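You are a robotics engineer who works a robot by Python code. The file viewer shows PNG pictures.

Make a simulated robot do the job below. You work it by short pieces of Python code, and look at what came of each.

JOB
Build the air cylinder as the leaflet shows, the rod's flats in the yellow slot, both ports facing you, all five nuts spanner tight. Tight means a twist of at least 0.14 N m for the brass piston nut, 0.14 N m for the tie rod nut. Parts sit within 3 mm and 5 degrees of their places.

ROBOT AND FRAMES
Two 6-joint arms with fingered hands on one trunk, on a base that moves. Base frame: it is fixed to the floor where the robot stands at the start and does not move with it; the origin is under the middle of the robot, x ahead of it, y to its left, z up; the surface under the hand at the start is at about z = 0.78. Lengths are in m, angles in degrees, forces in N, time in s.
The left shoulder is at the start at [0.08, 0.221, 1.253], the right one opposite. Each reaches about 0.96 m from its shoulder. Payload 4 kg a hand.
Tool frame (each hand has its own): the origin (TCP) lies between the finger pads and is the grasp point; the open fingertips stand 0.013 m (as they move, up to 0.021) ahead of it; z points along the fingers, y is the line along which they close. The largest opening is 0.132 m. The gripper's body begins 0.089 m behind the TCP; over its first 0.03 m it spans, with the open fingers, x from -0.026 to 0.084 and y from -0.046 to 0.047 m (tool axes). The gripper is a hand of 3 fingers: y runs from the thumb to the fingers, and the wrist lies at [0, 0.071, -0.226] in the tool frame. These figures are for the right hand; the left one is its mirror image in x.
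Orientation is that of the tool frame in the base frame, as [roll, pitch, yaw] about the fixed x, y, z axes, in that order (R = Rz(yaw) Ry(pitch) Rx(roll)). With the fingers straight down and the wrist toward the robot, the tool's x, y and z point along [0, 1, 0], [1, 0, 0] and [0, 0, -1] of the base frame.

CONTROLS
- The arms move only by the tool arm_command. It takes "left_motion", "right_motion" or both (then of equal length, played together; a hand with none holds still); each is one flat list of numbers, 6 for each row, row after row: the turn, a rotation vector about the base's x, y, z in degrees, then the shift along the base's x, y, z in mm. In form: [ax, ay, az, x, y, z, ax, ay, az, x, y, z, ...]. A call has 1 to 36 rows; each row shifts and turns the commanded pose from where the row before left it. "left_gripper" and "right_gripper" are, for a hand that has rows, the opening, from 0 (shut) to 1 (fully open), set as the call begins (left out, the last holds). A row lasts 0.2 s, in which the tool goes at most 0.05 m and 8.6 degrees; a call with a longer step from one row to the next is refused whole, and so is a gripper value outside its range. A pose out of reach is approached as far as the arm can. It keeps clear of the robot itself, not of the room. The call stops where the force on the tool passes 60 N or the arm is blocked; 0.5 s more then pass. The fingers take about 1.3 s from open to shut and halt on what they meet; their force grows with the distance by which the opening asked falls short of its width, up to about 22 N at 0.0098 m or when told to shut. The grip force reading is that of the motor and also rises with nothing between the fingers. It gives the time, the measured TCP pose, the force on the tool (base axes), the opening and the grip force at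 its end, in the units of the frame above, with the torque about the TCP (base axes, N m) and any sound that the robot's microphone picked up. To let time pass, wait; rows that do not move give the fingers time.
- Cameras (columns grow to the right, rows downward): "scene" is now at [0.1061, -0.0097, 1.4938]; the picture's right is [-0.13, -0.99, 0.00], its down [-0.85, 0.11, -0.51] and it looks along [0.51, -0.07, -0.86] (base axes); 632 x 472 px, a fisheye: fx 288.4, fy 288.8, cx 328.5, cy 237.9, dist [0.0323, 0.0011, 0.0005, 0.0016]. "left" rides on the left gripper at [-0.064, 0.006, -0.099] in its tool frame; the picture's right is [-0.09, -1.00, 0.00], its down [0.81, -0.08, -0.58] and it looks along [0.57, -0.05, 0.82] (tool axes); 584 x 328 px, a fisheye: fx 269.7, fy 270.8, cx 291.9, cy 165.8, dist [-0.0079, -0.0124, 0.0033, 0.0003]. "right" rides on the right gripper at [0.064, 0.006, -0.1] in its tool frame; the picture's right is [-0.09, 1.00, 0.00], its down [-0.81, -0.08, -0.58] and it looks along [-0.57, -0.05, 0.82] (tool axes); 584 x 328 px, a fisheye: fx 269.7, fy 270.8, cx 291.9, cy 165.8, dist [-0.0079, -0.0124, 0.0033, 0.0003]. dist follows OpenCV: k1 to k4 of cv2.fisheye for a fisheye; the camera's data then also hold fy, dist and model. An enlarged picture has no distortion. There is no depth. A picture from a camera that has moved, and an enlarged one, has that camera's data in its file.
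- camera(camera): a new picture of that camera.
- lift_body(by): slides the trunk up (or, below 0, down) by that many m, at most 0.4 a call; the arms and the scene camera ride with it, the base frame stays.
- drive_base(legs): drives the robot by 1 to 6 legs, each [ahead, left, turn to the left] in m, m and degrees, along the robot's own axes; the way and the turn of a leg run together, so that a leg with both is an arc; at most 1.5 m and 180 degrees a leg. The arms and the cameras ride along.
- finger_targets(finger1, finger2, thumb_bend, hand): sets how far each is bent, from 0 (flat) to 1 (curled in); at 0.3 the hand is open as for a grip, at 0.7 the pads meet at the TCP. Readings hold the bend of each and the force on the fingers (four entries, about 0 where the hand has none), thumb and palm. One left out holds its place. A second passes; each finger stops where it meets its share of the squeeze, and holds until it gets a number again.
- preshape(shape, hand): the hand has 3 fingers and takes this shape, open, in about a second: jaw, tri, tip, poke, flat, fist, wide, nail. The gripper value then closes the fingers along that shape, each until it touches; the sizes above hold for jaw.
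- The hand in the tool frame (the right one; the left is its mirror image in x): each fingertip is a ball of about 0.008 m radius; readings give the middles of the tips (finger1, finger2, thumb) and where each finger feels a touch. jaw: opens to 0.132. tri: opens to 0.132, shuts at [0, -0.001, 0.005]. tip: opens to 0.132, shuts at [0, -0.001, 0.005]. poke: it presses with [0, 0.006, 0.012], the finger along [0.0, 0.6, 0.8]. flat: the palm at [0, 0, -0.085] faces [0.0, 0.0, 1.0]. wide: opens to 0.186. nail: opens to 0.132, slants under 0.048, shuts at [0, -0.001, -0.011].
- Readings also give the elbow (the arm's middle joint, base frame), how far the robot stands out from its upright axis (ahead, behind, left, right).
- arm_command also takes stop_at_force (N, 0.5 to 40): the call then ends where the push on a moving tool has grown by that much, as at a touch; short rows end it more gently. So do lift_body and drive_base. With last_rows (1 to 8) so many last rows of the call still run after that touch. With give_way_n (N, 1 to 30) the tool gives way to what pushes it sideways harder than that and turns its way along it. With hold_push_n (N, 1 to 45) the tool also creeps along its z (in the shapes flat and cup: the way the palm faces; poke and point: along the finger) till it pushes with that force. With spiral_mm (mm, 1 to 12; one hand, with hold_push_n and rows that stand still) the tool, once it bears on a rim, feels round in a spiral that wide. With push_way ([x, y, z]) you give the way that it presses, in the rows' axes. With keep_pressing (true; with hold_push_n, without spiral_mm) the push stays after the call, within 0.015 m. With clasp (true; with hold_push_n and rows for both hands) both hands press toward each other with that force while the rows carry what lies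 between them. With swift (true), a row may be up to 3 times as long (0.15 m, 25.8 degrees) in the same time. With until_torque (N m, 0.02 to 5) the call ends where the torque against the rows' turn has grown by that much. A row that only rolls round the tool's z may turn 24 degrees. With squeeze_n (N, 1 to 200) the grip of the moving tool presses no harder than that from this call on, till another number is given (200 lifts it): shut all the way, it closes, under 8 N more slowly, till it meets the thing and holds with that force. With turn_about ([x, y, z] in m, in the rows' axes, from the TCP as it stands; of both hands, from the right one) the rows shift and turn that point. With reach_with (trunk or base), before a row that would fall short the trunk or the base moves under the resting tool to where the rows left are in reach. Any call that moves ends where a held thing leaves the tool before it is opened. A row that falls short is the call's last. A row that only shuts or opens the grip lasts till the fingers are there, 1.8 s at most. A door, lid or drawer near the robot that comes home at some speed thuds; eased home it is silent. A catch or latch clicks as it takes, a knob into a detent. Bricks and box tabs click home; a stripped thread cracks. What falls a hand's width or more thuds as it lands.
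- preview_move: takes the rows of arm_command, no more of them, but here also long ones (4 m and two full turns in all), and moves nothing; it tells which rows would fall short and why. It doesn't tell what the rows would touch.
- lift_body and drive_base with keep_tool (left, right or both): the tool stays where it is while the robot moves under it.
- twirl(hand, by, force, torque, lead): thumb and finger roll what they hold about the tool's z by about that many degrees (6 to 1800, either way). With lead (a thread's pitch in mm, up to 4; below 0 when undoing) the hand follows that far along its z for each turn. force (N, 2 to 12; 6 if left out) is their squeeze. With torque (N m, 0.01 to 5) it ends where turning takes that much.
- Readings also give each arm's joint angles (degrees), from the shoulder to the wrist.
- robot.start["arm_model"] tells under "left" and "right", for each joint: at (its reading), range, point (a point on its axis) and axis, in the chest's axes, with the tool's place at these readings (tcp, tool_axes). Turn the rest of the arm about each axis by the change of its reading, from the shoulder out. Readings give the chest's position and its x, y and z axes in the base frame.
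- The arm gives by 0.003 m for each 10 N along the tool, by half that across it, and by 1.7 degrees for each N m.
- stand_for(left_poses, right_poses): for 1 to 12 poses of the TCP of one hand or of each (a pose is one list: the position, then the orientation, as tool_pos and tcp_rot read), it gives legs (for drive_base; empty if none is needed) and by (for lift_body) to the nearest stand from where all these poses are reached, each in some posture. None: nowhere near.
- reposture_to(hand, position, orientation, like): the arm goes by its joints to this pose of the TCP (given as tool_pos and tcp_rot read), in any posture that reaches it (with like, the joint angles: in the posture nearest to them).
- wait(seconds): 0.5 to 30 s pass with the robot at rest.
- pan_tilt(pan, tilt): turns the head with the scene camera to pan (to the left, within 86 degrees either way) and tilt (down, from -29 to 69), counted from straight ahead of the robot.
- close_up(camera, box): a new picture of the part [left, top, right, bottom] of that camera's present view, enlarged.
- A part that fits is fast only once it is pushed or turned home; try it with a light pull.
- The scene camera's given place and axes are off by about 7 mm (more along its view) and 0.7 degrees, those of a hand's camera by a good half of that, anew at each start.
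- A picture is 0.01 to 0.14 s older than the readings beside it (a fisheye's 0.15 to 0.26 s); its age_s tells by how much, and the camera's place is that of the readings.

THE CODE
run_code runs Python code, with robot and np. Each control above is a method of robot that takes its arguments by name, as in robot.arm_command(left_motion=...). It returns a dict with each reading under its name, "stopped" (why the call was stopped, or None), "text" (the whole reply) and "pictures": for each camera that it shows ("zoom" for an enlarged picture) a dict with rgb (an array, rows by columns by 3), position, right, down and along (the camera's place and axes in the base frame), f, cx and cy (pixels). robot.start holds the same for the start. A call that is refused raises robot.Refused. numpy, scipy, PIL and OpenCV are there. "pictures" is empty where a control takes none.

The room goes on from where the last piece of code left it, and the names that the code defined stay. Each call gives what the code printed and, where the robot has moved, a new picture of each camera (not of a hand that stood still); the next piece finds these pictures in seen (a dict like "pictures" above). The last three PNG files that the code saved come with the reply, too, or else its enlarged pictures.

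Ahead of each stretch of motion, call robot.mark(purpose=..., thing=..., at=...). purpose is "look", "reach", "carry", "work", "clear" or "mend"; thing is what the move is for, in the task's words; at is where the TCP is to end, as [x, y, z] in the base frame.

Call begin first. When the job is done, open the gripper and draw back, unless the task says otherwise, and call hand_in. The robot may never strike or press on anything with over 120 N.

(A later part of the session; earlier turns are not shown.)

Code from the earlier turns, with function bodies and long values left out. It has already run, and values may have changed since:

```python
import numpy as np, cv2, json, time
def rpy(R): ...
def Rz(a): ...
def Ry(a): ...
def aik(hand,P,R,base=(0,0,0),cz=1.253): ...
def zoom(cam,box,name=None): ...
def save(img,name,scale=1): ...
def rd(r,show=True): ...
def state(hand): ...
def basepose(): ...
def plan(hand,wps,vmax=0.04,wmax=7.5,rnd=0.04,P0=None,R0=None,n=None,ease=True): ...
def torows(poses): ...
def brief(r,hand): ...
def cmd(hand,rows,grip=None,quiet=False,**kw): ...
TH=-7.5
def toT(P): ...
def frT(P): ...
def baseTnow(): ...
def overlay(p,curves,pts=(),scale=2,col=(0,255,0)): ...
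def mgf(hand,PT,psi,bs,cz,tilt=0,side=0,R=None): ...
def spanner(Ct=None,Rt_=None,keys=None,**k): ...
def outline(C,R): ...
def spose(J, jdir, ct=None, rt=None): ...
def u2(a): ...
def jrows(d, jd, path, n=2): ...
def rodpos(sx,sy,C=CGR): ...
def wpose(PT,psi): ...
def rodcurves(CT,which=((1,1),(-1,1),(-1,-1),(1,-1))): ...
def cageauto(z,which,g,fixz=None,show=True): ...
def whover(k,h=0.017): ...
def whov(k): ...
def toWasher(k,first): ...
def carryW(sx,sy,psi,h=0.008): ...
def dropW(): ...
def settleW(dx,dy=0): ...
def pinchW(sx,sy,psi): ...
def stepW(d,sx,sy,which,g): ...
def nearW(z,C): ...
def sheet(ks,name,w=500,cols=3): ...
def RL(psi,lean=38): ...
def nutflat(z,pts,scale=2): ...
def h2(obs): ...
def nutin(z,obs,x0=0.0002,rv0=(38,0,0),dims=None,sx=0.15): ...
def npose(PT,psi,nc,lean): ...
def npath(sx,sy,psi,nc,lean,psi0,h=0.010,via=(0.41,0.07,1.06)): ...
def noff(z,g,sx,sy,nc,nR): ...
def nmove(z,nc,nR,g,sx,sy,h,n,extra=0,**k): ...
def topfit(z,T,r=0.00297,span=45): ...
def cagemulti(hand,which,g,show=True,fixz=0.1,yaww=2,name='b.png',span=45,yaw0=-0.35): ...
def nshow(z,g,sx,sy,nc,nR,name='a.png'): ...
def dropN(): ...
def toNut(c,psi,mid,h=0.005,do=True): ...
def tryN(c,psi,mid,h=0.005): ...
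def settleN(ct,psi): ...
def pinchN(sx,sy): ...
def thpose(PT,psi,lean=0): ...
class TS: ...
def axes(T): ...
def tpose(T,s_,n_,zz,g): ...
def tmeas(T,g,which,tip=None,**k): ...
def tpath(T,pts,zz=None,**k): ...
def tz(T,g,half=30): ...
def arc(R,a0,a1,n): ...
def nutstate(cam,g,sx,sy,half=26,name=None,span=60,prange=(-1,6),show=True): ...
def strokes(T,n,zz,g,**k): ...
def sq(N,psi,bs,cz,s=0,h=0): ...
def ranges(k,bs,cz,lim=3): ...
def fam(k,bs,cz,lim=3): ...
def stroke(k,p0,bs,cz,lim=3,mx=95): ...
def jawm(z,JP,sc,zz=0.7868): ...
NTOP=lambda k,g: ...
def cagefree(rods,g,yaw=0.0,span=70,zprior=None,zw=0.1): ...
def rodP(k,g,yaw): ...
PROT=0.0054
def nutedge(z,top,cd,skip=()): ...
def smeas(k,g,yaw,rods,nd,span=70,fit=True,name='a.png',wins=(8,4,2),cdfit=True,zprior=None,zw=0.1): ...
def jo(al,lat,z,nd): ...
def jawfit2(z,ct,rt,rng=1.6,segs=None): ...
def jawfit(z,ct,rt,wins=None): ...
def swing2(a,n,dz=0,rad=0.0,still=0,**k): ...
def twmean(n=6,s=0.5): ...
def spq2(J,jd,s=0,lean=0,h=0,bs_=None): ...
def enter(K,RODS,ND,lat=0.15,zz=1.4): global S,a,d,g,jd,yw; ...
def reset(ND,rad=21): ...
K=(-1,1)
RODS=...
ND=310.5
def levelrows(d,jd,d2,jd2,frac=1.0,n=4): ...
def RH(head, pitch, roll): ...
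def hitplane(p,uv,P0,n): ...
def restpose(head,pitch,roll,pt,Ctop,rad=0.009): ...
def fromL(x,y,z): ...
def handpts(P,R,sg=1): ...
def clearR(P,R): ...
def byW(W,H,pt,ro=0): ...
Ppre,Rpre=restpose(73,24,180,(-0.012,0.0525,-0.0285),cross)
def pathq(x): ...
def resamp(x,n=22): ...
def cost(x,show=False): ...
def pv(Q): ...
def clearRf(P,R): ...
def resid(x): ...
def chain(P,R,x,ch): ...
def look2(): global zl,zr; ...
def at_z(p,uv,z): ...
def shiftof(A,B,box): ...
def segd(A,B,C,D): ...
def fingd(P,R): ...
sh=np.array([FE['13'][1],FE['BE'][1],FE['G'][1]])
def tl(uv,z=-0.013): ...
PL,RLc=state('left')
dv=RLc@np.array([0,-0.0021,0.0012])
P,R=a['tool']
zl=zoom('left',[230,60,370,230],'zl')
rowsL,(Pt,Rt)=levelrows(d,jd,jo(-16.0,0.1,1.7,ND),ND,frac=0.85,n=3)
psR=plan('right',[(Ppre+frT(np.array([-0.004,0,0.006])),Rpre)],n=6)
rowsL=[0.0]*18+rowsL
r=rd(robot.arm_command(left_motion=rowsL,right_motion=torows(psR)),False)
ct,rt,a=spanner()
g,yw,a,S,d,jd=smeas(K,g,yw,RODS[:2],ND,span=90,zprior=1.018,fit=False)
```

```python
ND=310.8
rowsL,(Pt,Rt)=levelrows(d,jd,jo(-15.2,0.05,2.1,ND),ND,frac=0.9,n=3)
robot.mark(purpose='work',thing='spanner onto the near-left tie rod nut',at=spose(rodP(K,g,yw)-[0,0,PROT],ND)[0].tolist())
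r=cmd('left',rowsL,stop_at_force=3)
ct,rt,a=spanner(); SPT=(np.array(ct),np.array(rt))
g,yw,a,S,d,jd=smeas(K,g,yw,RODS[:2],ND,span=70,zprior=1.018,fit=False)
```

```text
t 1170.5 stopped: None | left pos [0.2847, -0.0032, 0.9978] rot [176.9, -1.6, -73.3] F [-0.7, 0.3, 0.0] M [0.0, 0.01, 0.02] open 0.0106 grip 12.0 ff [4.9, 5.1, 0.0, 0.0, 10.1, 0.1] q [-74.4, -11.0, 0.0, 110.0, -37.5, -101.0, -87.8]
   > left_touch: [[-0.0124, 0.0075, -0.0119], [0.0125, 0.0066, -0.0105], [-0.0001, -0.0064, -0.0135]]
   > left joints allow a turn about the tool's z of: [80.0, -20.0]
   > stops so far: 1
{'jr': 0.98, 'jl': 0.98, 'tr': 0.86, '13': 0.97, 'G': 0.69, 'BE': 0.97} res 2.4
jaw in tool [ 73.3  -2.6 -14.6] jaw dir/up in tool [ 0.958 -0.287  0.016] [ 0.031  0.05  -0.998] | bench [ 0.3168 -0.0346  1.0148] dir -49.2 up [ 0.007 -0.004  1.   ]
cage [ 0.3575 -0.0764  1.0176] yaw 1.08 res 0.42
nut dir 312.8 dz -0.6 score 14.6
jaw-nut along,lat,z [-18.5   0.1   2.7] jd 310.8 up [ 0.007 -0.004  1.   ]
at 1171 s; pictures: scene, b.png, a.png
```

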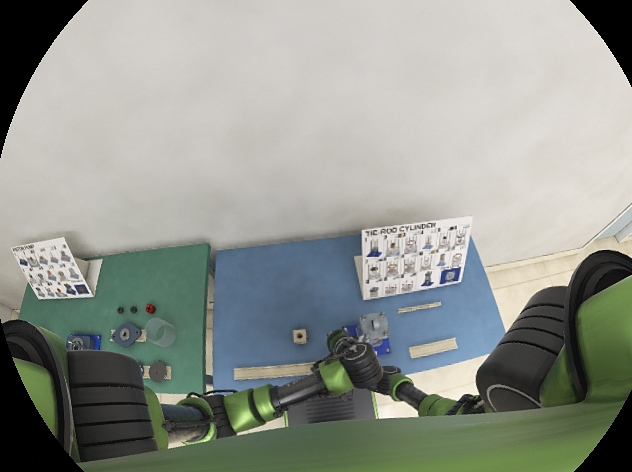

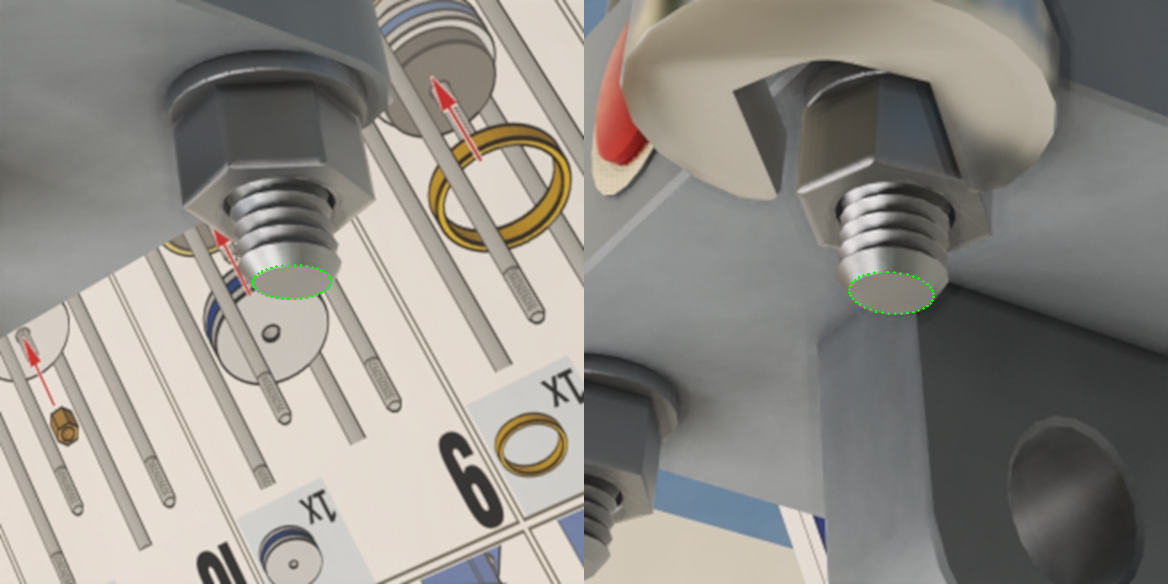

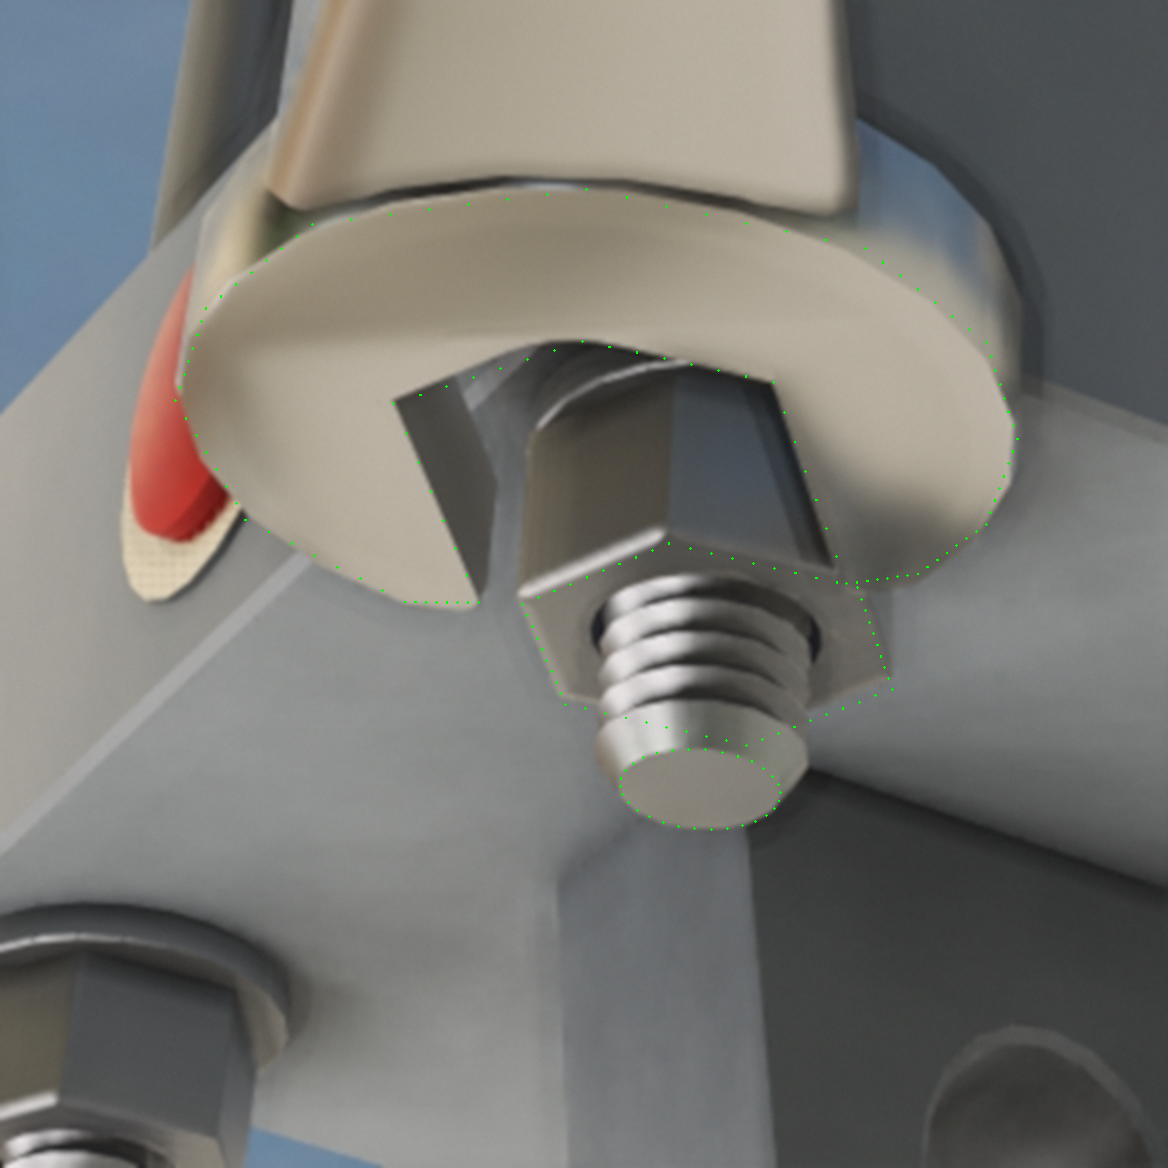

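```python
g=np.array([0.355,-0.0755,1.018]); yw=-0.2
for rods in (RODS,[(1,1),(-1,1),(1,-1)]):
    try: g,yw,a,S,d,jd=smeas(K,g,yw,rods,ND,span=70,zprior=1.018,fit=False)
    except Exception as e: print(e)
    break
```

```text
cage [ 0.3554 -0.074   1.0191] yaw 0.24 res 2.38
nut dir 309.8 dz -0.45 score 15.9
jaw-nut along,lat,z [-15.2  -0.3   1.2] jd 310.8 up [ 0.007 -0.004  1.   ]
at 1171 s; pictures: b.png, a.png
```

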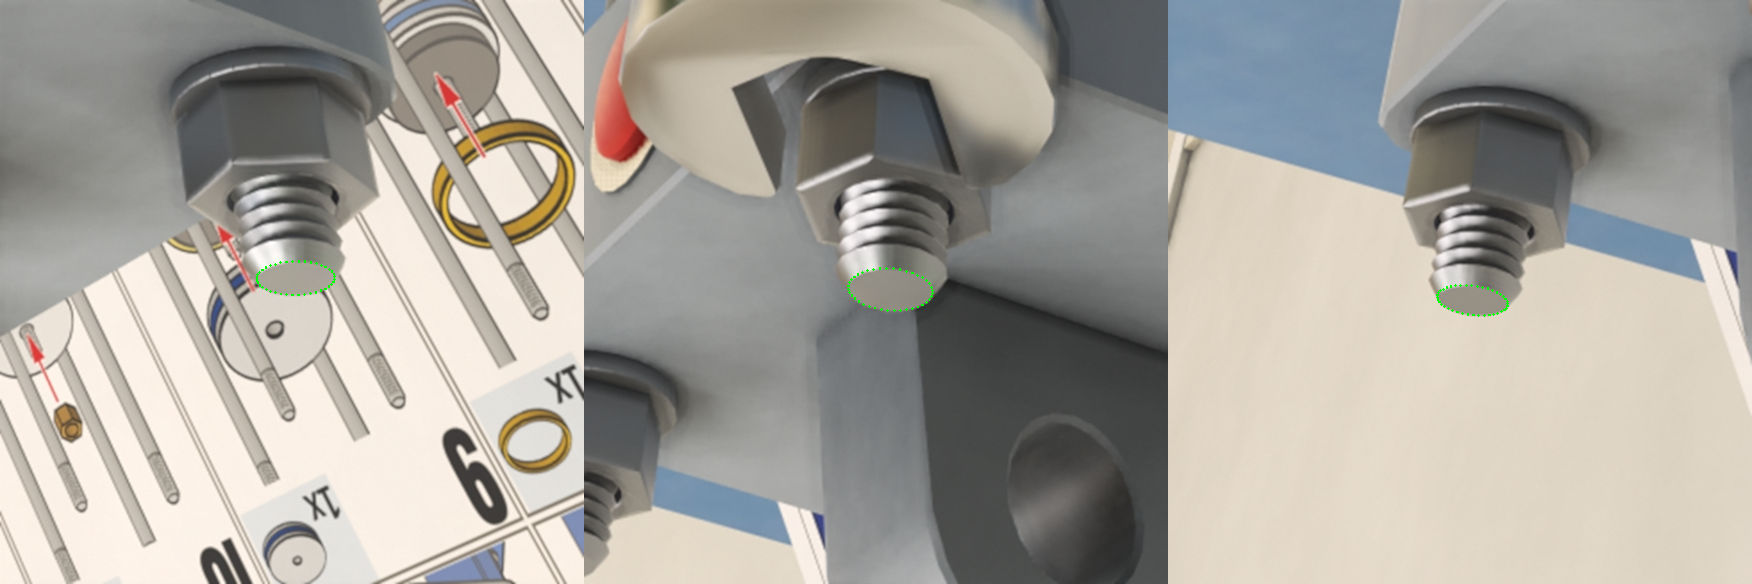

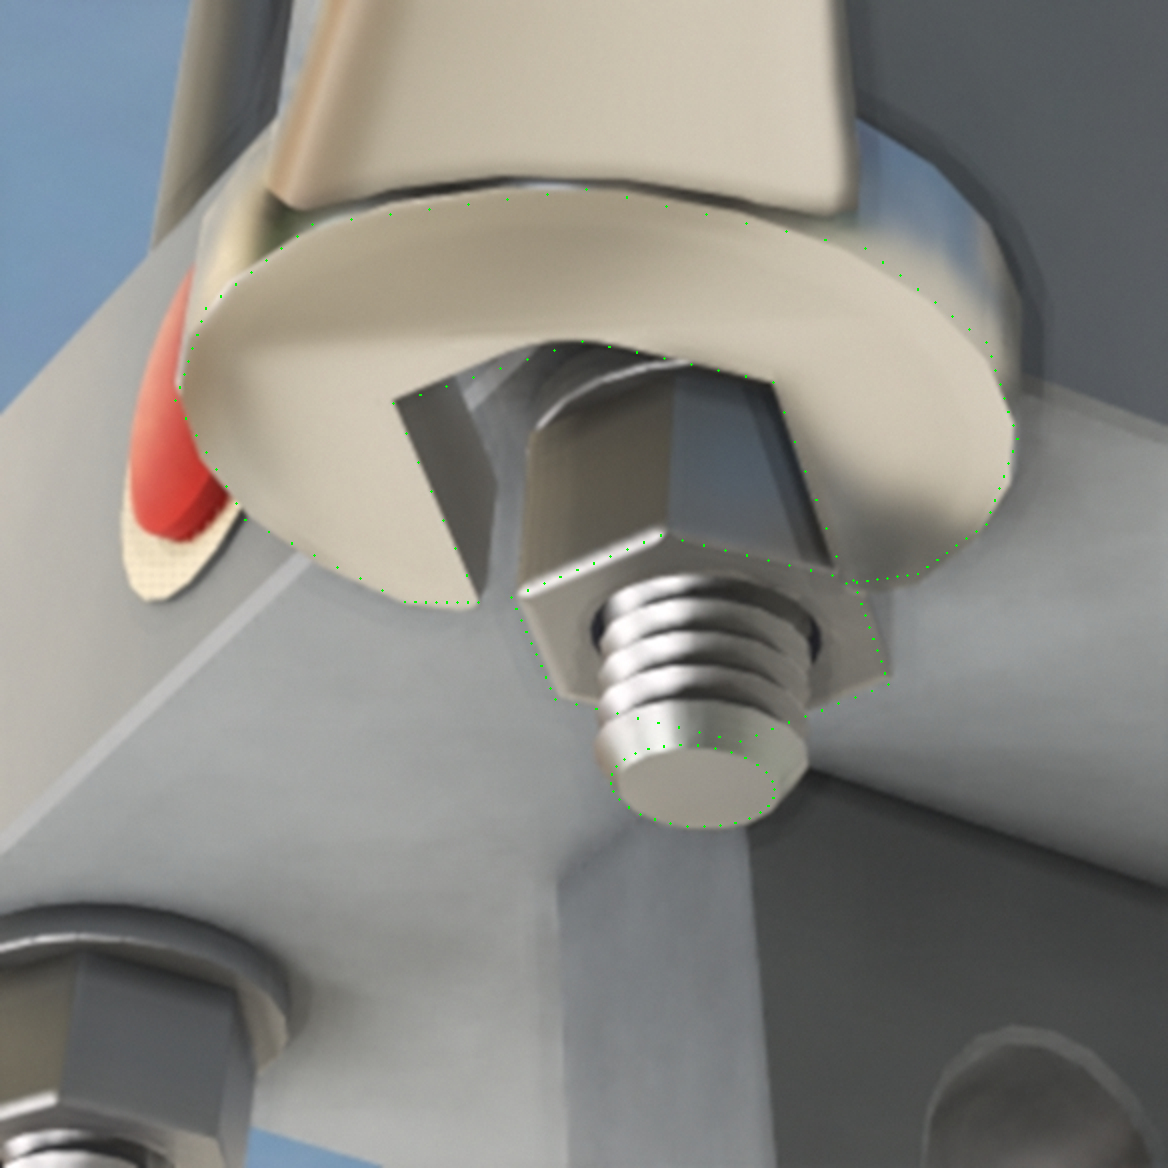

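```python
d=jo(-16.0,-0.35,1.7,ND)
ok=enter(K,RODS,ND,lat=0.1,zz=1.9); print(ok)
```

```text
t 1171.9 stopped: None | left pos [0.2882, -0.0085, 0.9981] rot [176.8, -1.6, -73.4] F [-0.7, 0.1, 0.2] M [0.03, -0.04, 0.02] open 0.0106 grip 12.1 ff [4.9, 5.2, 0.0, 0.1, 10.0, 0.0] q [-73.9, -10.4, 0.0, 109.6, -37.4, -100.8, -88.2]
   > left_touch: [[-0.0117, 0.0071, -0.0111], [0.0121, 0.0072, -0.0105], [-0.0005, -0.0061, -0.013]]
   > left joints allow a turn about the tool's z of: [80.0, -20.0]
   > stops so far: 1
cage [ 0.3551 -0.0754  1.0185] yaw -0.31 res 0.55
jaw d pitch,yaw [0.08 0.  ] score 25.8 tool [ 73.3  -2.6 -14.7]
nut dir 310.8 dz -0.3 score 14.2
jaw-nut along,lat,z [-11.4   0.2   2.8] jd 310.8 up [0.005 0.    1.   ]
t 1173.3 stopped: None | left pos [0.2945, -0.0175, 0.9959] rot [176.8, -1.6, -73.4] F [-0.6, 2.9, 0.4] M [-0.02, 0.0, -0.03] open 0.0106 grip 12.0 ff [4.5, 5.8, 0.0, 0.0, 10.0, 0.0] q [-73.1, -9.0, 0.0, 108.0, -37.4, -100.2, -88.9]
   > left_touch: [[-0.0114, 0.0072, -0.0115], [0.0121, 0.0069, -0.0108], [0.0, -0.0058, -0.0122]]
   > left joints allow a turn about the tool's z of: [80.0, -20.0]
   > stops so far: 1
cage [ 0.3555 -0.0757  1.0168] yaw -0.31 res 0.69
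jaw d pitch,yaw [0.08 0.  ] score 23.3 tool [ 73.3  -2.6 -14.7]
jaw-nut along,lat,z [-1.5  0.2  1.7] jd 310.7 up [ 0.006 -0.001  1.   ]
True
at 1173 s; pictures: scene, left, c.png, b.png, a.png
```

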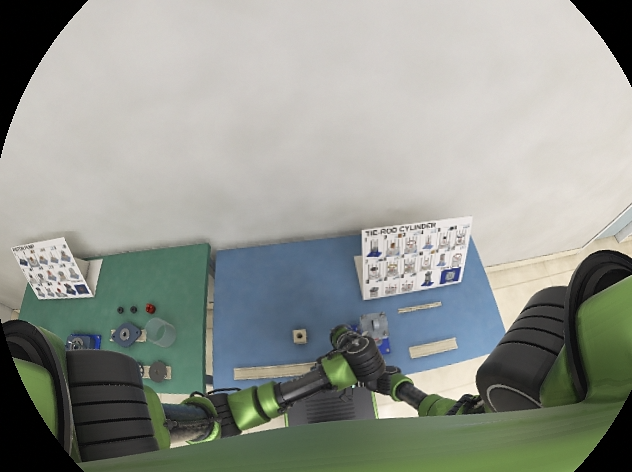

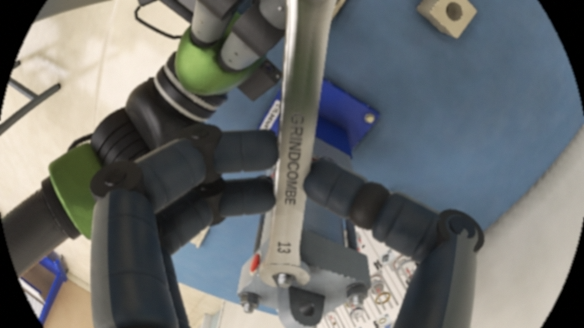

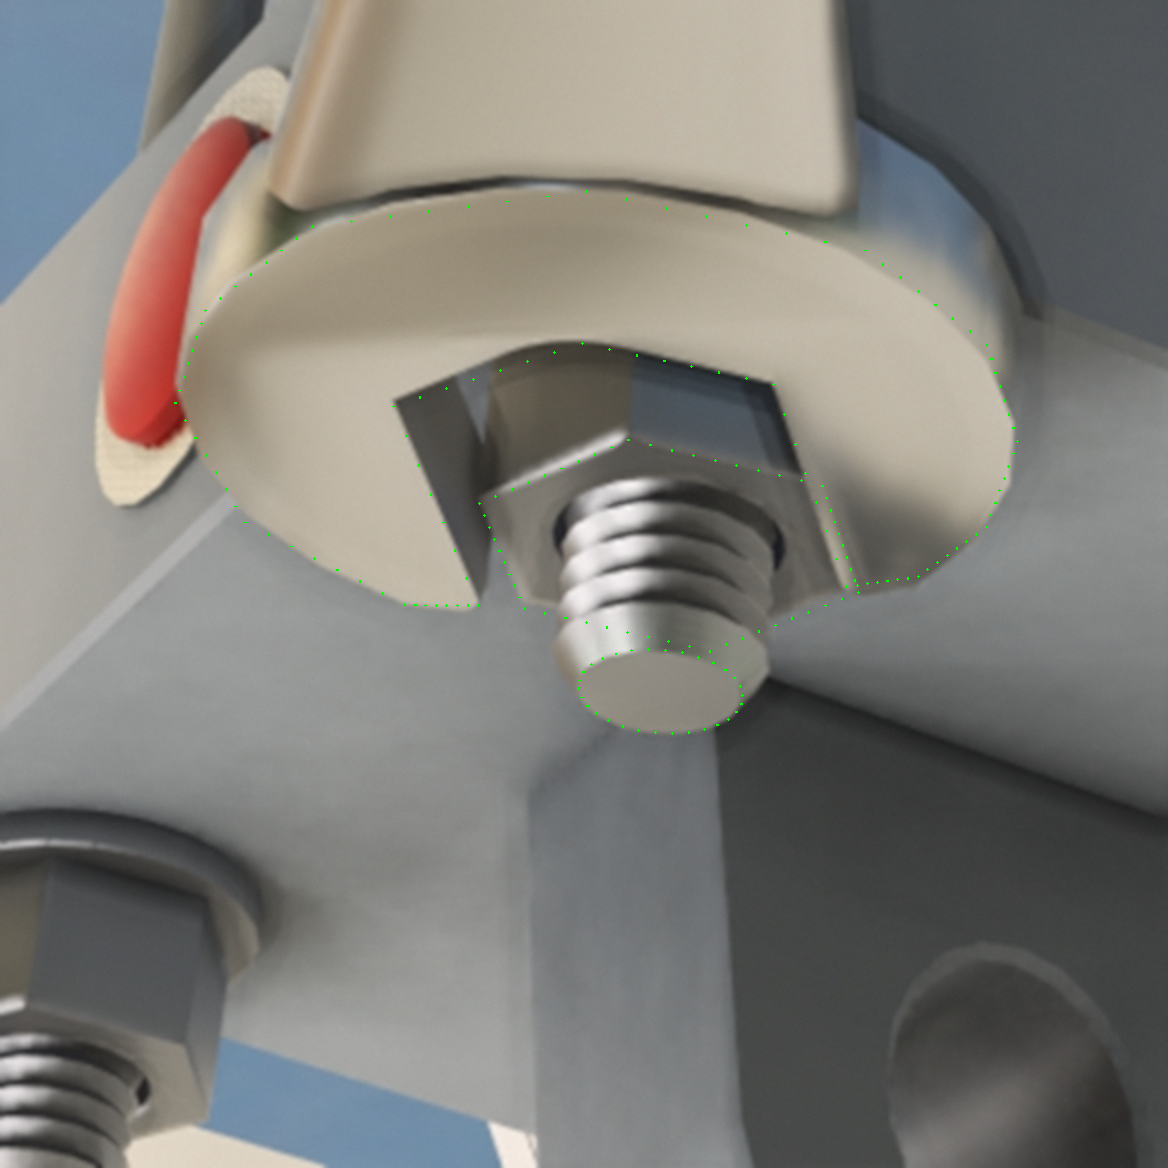

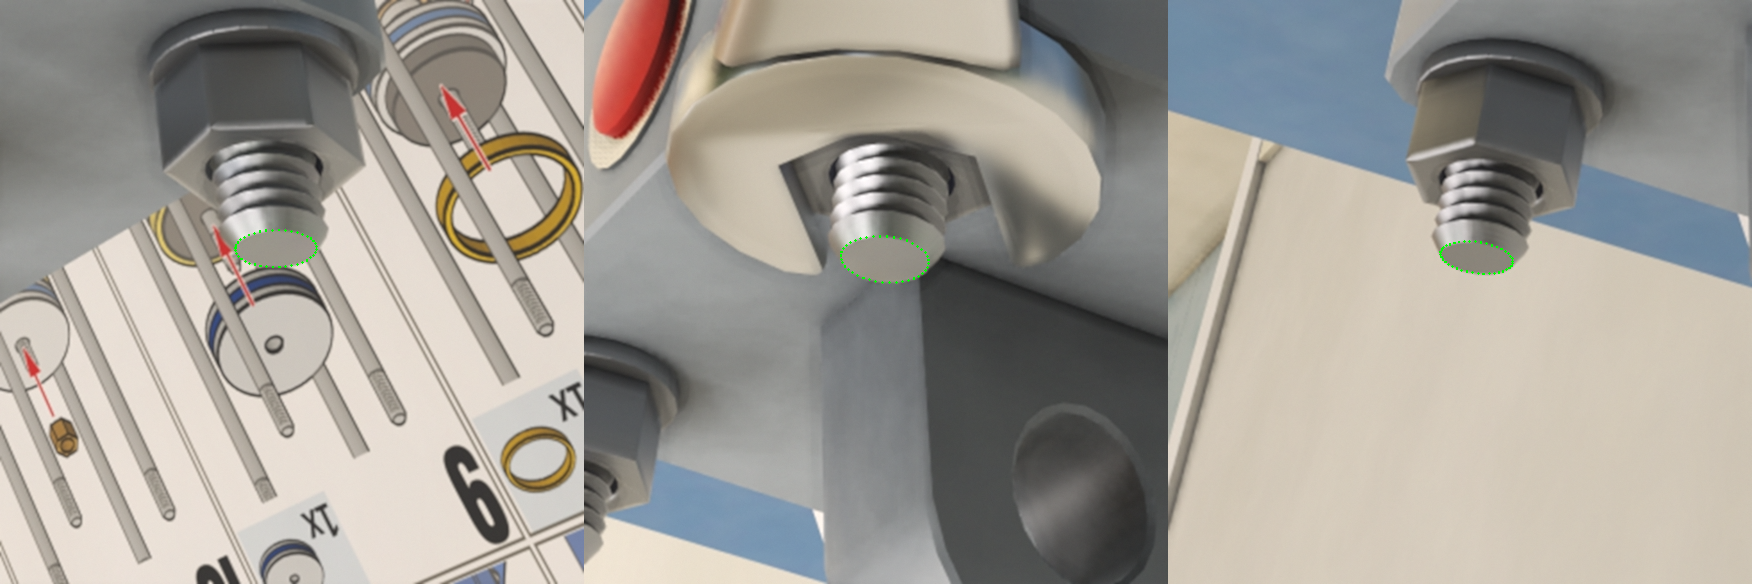

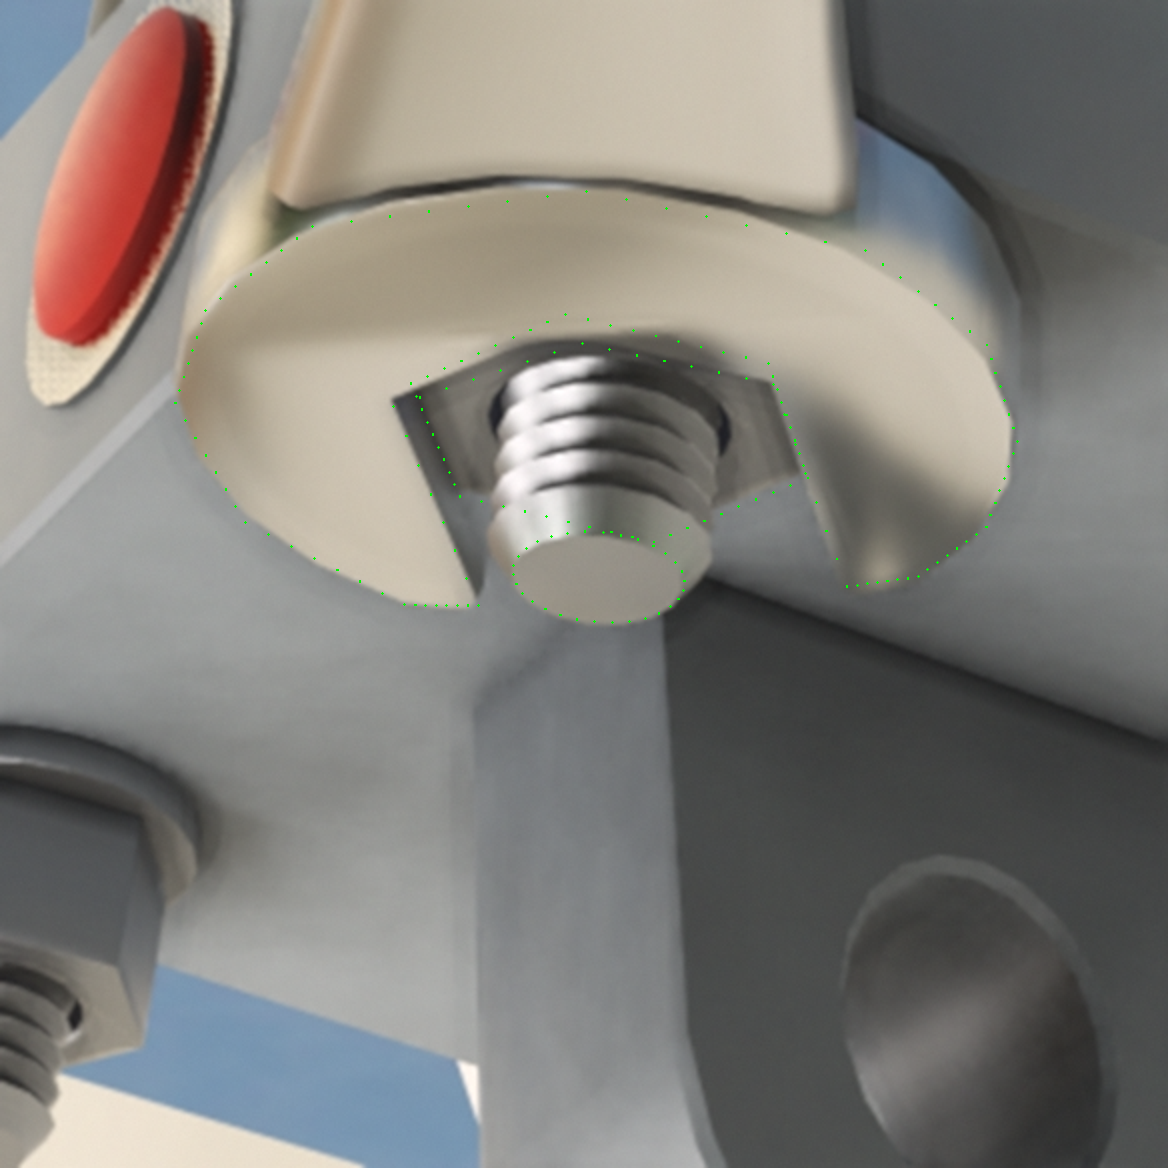

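```python
P,R=state('left'); arm=R@SPT[0]
print(robot.preview_move(left_motion=sum(([0,0,-5.0,*(1000*(Rz(-5*k)@arm-Rz(-5*(k+1))@arm))] for k in range(11)),[]))['text'].split('\n')[0])
robot.mark(purpose='work',thing='tighten the near-left tie rod nut',at=spose(toT(P+R@SPT[0]),275)[0].tolist())
for aa,n in ((16,5),(10,4),(8,4),(8,4)):
    r,T=swing2(-aa,n,stop_at_force=7)
    if r['stopped'] or abs(T)>0.33: break
Tm=twmean(3)
g,yw,a,S,d,jd=smeas(K,g,yw,RODS,(np.degrees(np.arctan2(*toT(state('left')[1]@SPT[1][:,0])[1::-1]))%360)+4,span=70,zprior=1.018)
```

```text
every row is in reach
TWIST 0.137 M -0.01 F along -1.49 F tang 1.97 Fz 0.0
   t 1174.8 jd 294.8 fing 0.177 ff [5.6, 5.8, 0.1, 0.1, 9.3, 0.0] stopped None []
TWIST 0.176 M -0.01 F along -1.77 F tang 2.49 Fz 0.9
   t 1176.3 jd 284.7 fing 0.247 ff [5.7, 6.3, 0.0, 0.0, 8.7, 0.1] stopped None []
TWIST 0.289 M 0.0 F along -1.41 F tang 3.87 Fz -0.4
   t 1177.5 jd 276.9 fing 0.311 ff [6.3, 6.0, 0.0, 0.1, 8.4, 0.0] stopped None []
TWIST 0.408 M 0.03 F along -2.37 F tang 5.06 Fz 0.8
   t 1178.8 jd 268.9 fing 0.412 ff [6.6, 6.6, 0.1, 0.0, 8.0, 0.1] stopped None []
MEAN twist 0.383 +- 0.019 (M 0.027, F part 0.356) along -2.0 Fz 0.2 [0.   0.06 0.02] [0.35 0.36 0.36]
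cage [ 0.3545 -0.0753  1.0193] yaw -0.35 res 0.82
jaw d pitch,yaw [ 0.44 -1.15] score 29.0 tool [ 73.2  -4.1 -15.2]
nut dir 265.3 dz 0.45 score 12.9
jaw-nut along,lat,z [-0.9  0.1  1.4] jd 269.9 up [0.011 0.004 1.   ]
at 1180 s; pictures: scene, left, b.png, a.png
```

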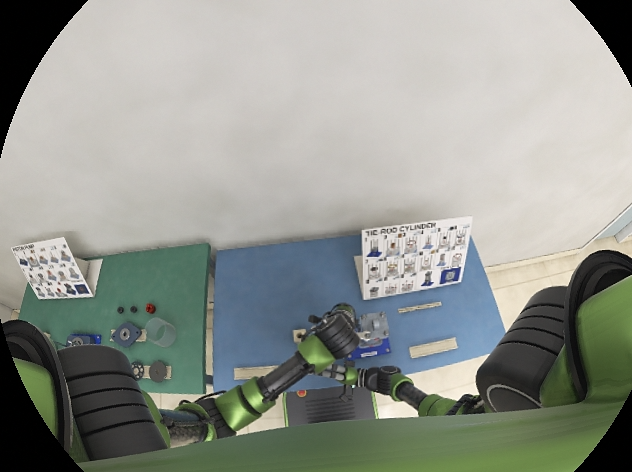

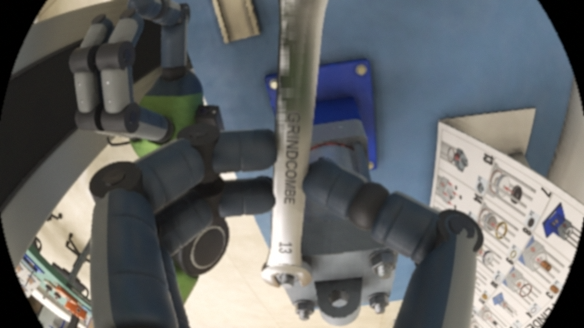

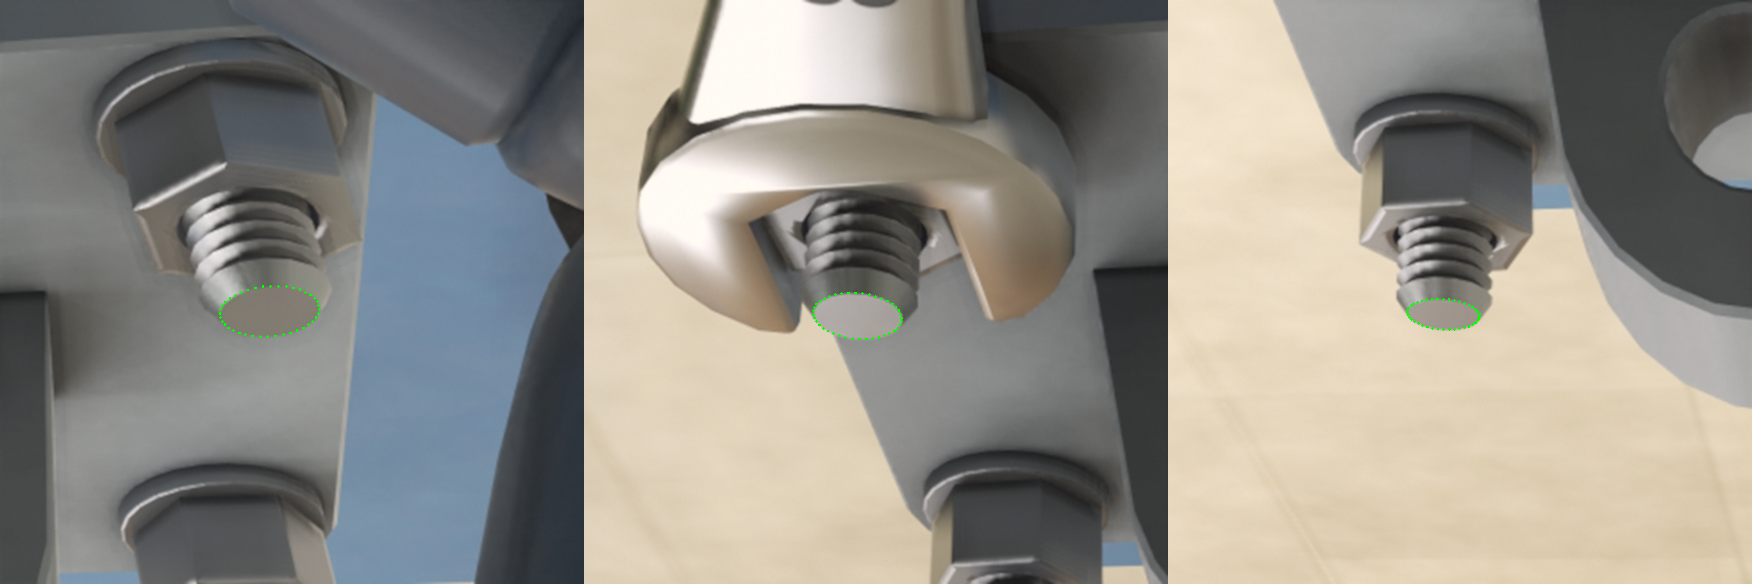

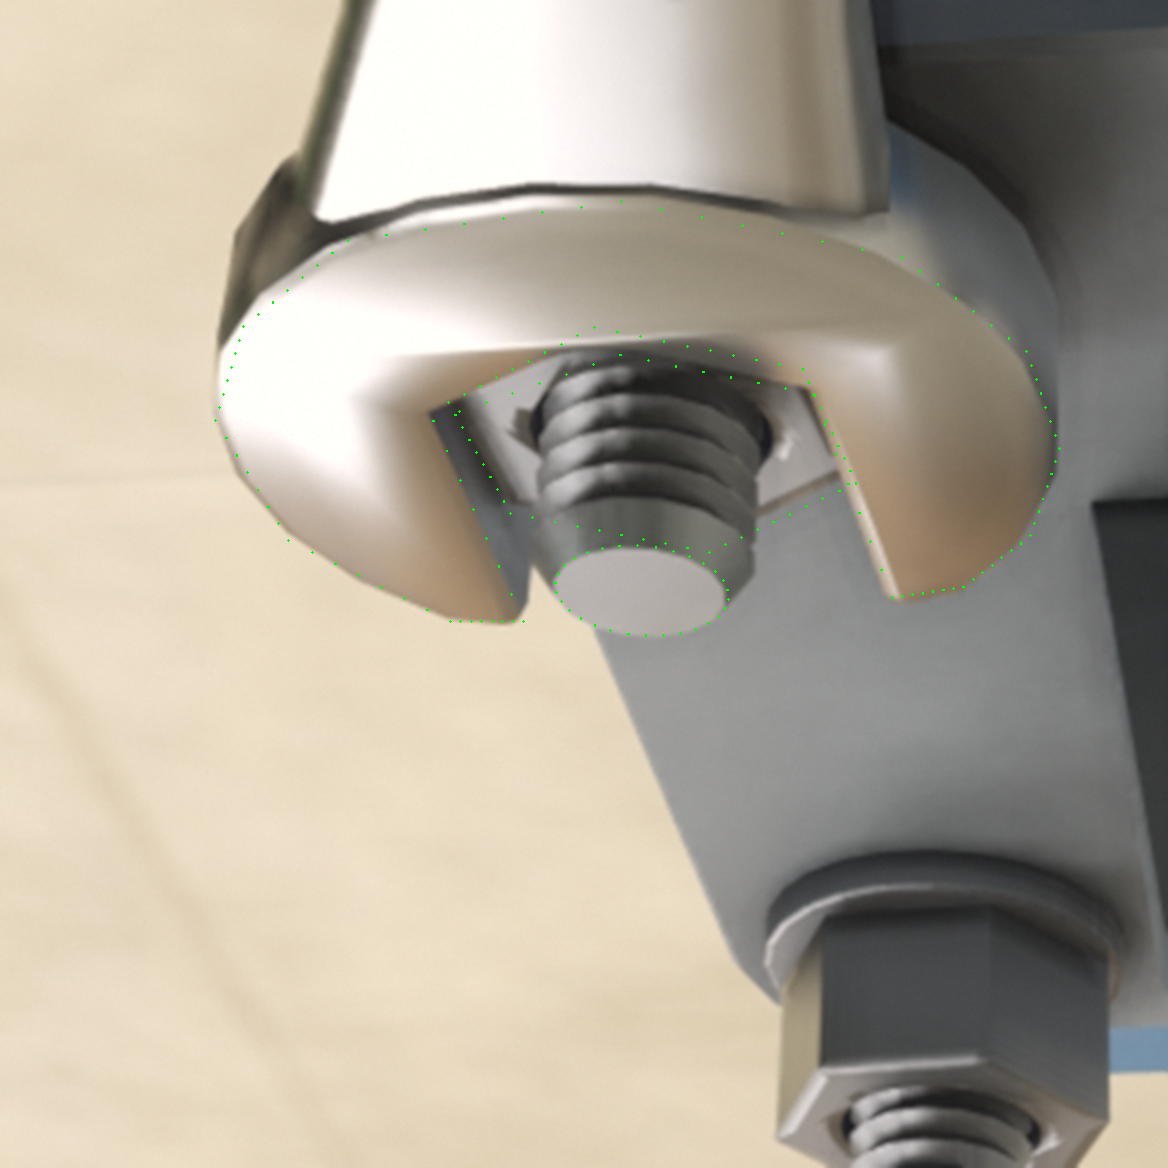

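```python
bs,cz=basepose(); print(baseTnow(),cz)
JH=np.array([0.7240,0.0945,0.7875])
Ph,Rh=spose(JH,30.8); print('home TCP',toT(Ph),rpy(Rh))
for by in (0.088,0.04,0.0,-0.04,-0.078):
    b_=(*frT(np.array([0.0625,by,0]))[:2],bs[2]); o=[]
    for c_ in (1.52,1.478,1.44,1.40,1.36,1.32):
        m1=[x for x in aik('left',Ph,Rh,b_,c_) if x[0][5]<0]; m2=[x for x in aik('left',Ph+[0,0,0.08],Rh,b_,c_) if x[0][5]<0]
        o.append((c_,(int(m1[0][1]),int(m1[0][0][3])) if m1 else None,int(m2[0][1]) if m2 else None))
    print(by,o)
print(robot.stand_for(left_poses=[list(Ph)+list(rpy(Rh)),list(Ph+[0,0,0.08])+list(rpy(Rh))]))
```

```text
(np.float64(0.05939493472743942), np.float64(0.0907287920605963), np.float64(0.1866633175172101)) 1.5867
home TCP [0.6542 0.0734 0.7707] [177.1488  -1.8036   6.7073]
0.088 [(1.52, None, None), (1.478, None, 19), (1.44, None, 9), (1.4, (16, 18), 2), (1.36, (9, 40), -3), (1.32, (2, 51), -9)]
0.04 [(1.52, None, None), (1.478, None, 15), (1.44, None, 8), (1.4, (16, 38), 1), (1.36, (8, 51), -4), (1.32, (1, 59), -9)]
0.0 [(1.52, None, 24), (1.478, None, 14), (1.44, (24, 29), 7), (1.4, (15, 46), 1), (1.36, (7, 57), -3), (1.32, (1, 65), -8)]
-0.04 [(1.52, None, 23), (1.478, None, 14), (1.44, (23, 38), 8), (1.4, (15, 52), 2), (1.36, (8, 61), -2), (1.32, (2, 69), -7)]
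-0.078 [(1.52, None, 23), (1.478, (19, 21), 15), (1.44, (23, 43), 9), (1.4, (16, 55), 4), (1.36, (9, 64), -1), (1.32, (4, 72), -5)]
{'stopped': None, 'text': 'legs: [[0.075, -0.225, 0.0]]\nby: -0.2', 'legs': [[0.075, -0.225, 0.0]], 'by': -0.2, 'pictures': {}}
at 1180 s; pictures: scene
```

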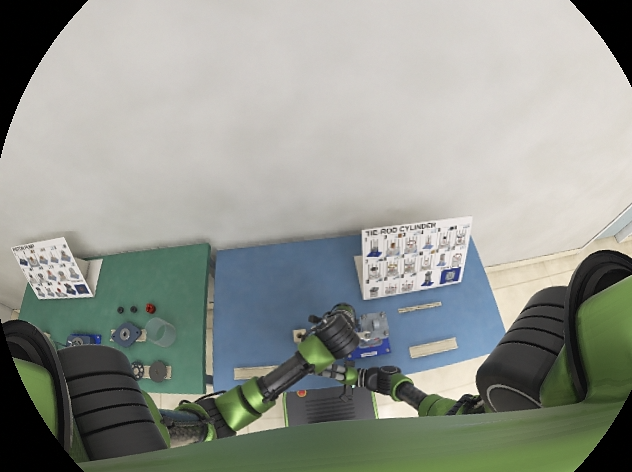

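```python
def mL(PT,psi,c_,lean=0):
    Rq=Rz(TH+psi)@Ry(-lean)@Rz(-14.8)@Rz(-TH)@Rh
    o=[x for x in aik('left',frT(np.array(PT)),Rq,bs,c_) if x[0][5]<0]; return int(o[0][1]) if o else None
for PT in ((0.36,0.06,1.01),(0.42,0.07,1.02),(0.5,0.075,1.02),(0.56,0.075,1.02),(0.61,0.075,1.02),(0.56,0.075,1.05)):
    print(PT,[(psi,mL(PT,psi,cz)) for psi in (255,275,295,315,335,355,375)])
for c_ in (1.40,1.385,1.37):
    for z in (0.778,0.80,0.83): 
        o=[x for x in aik('left',frT(np.array([0.652,0.0734,z])),Rh,bs,c_) if x[0][5]<0]; print(c_,z,np.round(o[0][0]),int(o[0][1]))
for PT in ((0.33,-0.42,1.1),(0.30,-0.38,1.08)):
    print(PT,[(psi,mgf('right',np.array(PT),psi,bs,cz)) for psi in (-45,0,45,90,135,180)])
```

```text
(0.36, 0.06, 1.01) [(255, 31), (275, 33), (295, 21), (315, 9), (335, -1), (355, -11), (375, -18)]
(0.42, 0.07, 1.02) [(255, 22), (275, 36), (295, 25), (315, 13), (335, 2), (355, -8), (375, -16)]
(0.5, 0.075, 1.02) [(255, 13), (275, 35), (295, 31), (315, 19), (335, 8), (355, -2), (375, -10)]
(0.56, 0.075, 1.02) [(255, 8), (275, 31), (295, 35), (315, 24), (335, 13), (355, 2), (375, -5)]
(0.61, 0.075, 1.02) [(255, 5), (275, 29), (295, 39), (315, 28), (335, 17), (355, 7), (375, 0)]
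(0.56, 0.075, 1.05) [(255, 7), (275, 29), (295, 31), (315, 20), (335, 9), (355, -1), (375, -10)]
1.4 0.778 [-30.  46.   0.  23. -27. -95. -41.] 20
1.4 0.8 [ -30.   41.    0.   36.  -28. -102.  -45.] 12
1.4 0.83 [ -30.   39.    0.   46.  -28. -109.  -49.] 6
1.385 0.778 [ -30.   42.    0.   33.  -27. -100.  -44.] 14
1.385 0.8 [ -30.   40.    0.   41.  -28. -106.  -47.] 9
1.385 0.83 [ -30.   38.    0.   49.  -29. -111.  -50.] 3
1.37 0.778 [ -30.   40.    0.   39.  -28. -104.  -46.] 10
1.37 0.8 [ -30.   39.    0.   46.  -28. -109.  -49.] 6
1.37 0.83 [ -30.   37.    0.   53.  -30. -114.  -52.] 1
(0.33, -0.42, 1.1) [(-45, (-9, [68, 1, 115, 45, -124, 91])), (0, (-32, [62, 7, 108, 33, -147, 50])), (45, (-38, [55, 8, 106, -14, -153, -20])), (90, (-21, [48, 4, 111, -43, -136, -74])), (135, (5, [45, -3, 119, -43, -110, -107])), (180, (20, [49, -11, 127, -25, -84, -144]))]
(0.3, -0.38, 1.08) [(-45, (-8, [70, -7, 120, 44, -123, 86])), (0, (-30, [64, -2, 114, 30, -145, 47])), (45, (-36, [55, 0, 113, -13, -151, -19])), (90, (-19, [47, -4, 117, -41, -134, -71])), (135, (7, [44, -12, 124, -42, -108, -104])), (180, (16, [48, -20, 131, -26, -80, -141]))]
at 1180 s; pictures: none, as the robot has not moved
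```

```python
P,R=state('left'); jd=np.degrees(np.arctan2(*toT(R@SPT[1][:,0])[1::-1]))%360; j2=jd+4.0
robot.mark(purpose='clear',thing='spanner off the tie rod nut',at=spose(toT(P+R@SPT[0])+jo(-24,0,4,j2),j2)[0].tolist())
r=cmd('left',jrows(np.zeros(3),jd,[(jo(-1,0,0,j2),j2),(jo(-13,0,0.3,j2),j2),(jo(-26,0,5,j2),j2)],n=3),stop_at_force=8)
ct,rt,a=spanner(); SPT=(np.array(ct),np.array(rt))
g,yw,a,S,d,jd=smeas(K,g,yw,RODS,j2,span=90,zprior=1.018,fit=False)
```

```text
t 1182.6 stopped: None | left pos [0.3446, 0.0088, 1.0019] rot [176.9, -1.7, -111.7] F [0.1, 0.6, -0.1] M [0.0, 0.02, -0.02] open 0.0102 grip 11.9 ff [4.6, 5.3, 0.0, 0.0, 9.9, 0.0] q [-59.2, -15.9, 0.0, 114.9, -25.3, -71.8, -132.4]
   > left_touch: [[-0.0116, 0.0075, -0.0121], [0.0112, 0.007, -0.0119], [0.0009, -0.0071, -0.0116]]
   > left joints allow a turn about the tool's z of: [30.0, -60.0]
   > stops so far: 1
{'jr': 0.88, 'jl': 0.97, 'tl': 0.93, '13': 0.87, 'G': 0.81, 'BE': 0.97} res 4.2
jaw in tool [ 73.6  -3.2 -13.7] jaw dir/up in tool [ 0.957 -0.286  0.034] [ 0.031 -0.015 -0.999] | bench [ 0.3257 -0.0209  1.0194] dir -87.7 up [ 0.068 -0.017  0.998]
cage [ 0.3547 -0.0735  1.0196] yaw -0.32 res 0.49
nut dir 275.3 dz -0.3 score 18.4
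jaw-nut along,lat,z [-24.2   0.3   5.1] jd 272.3 up [ 0.068 -0.017  0.998]
at 1183 s; pictures: scene, left, b.png, a.png
```

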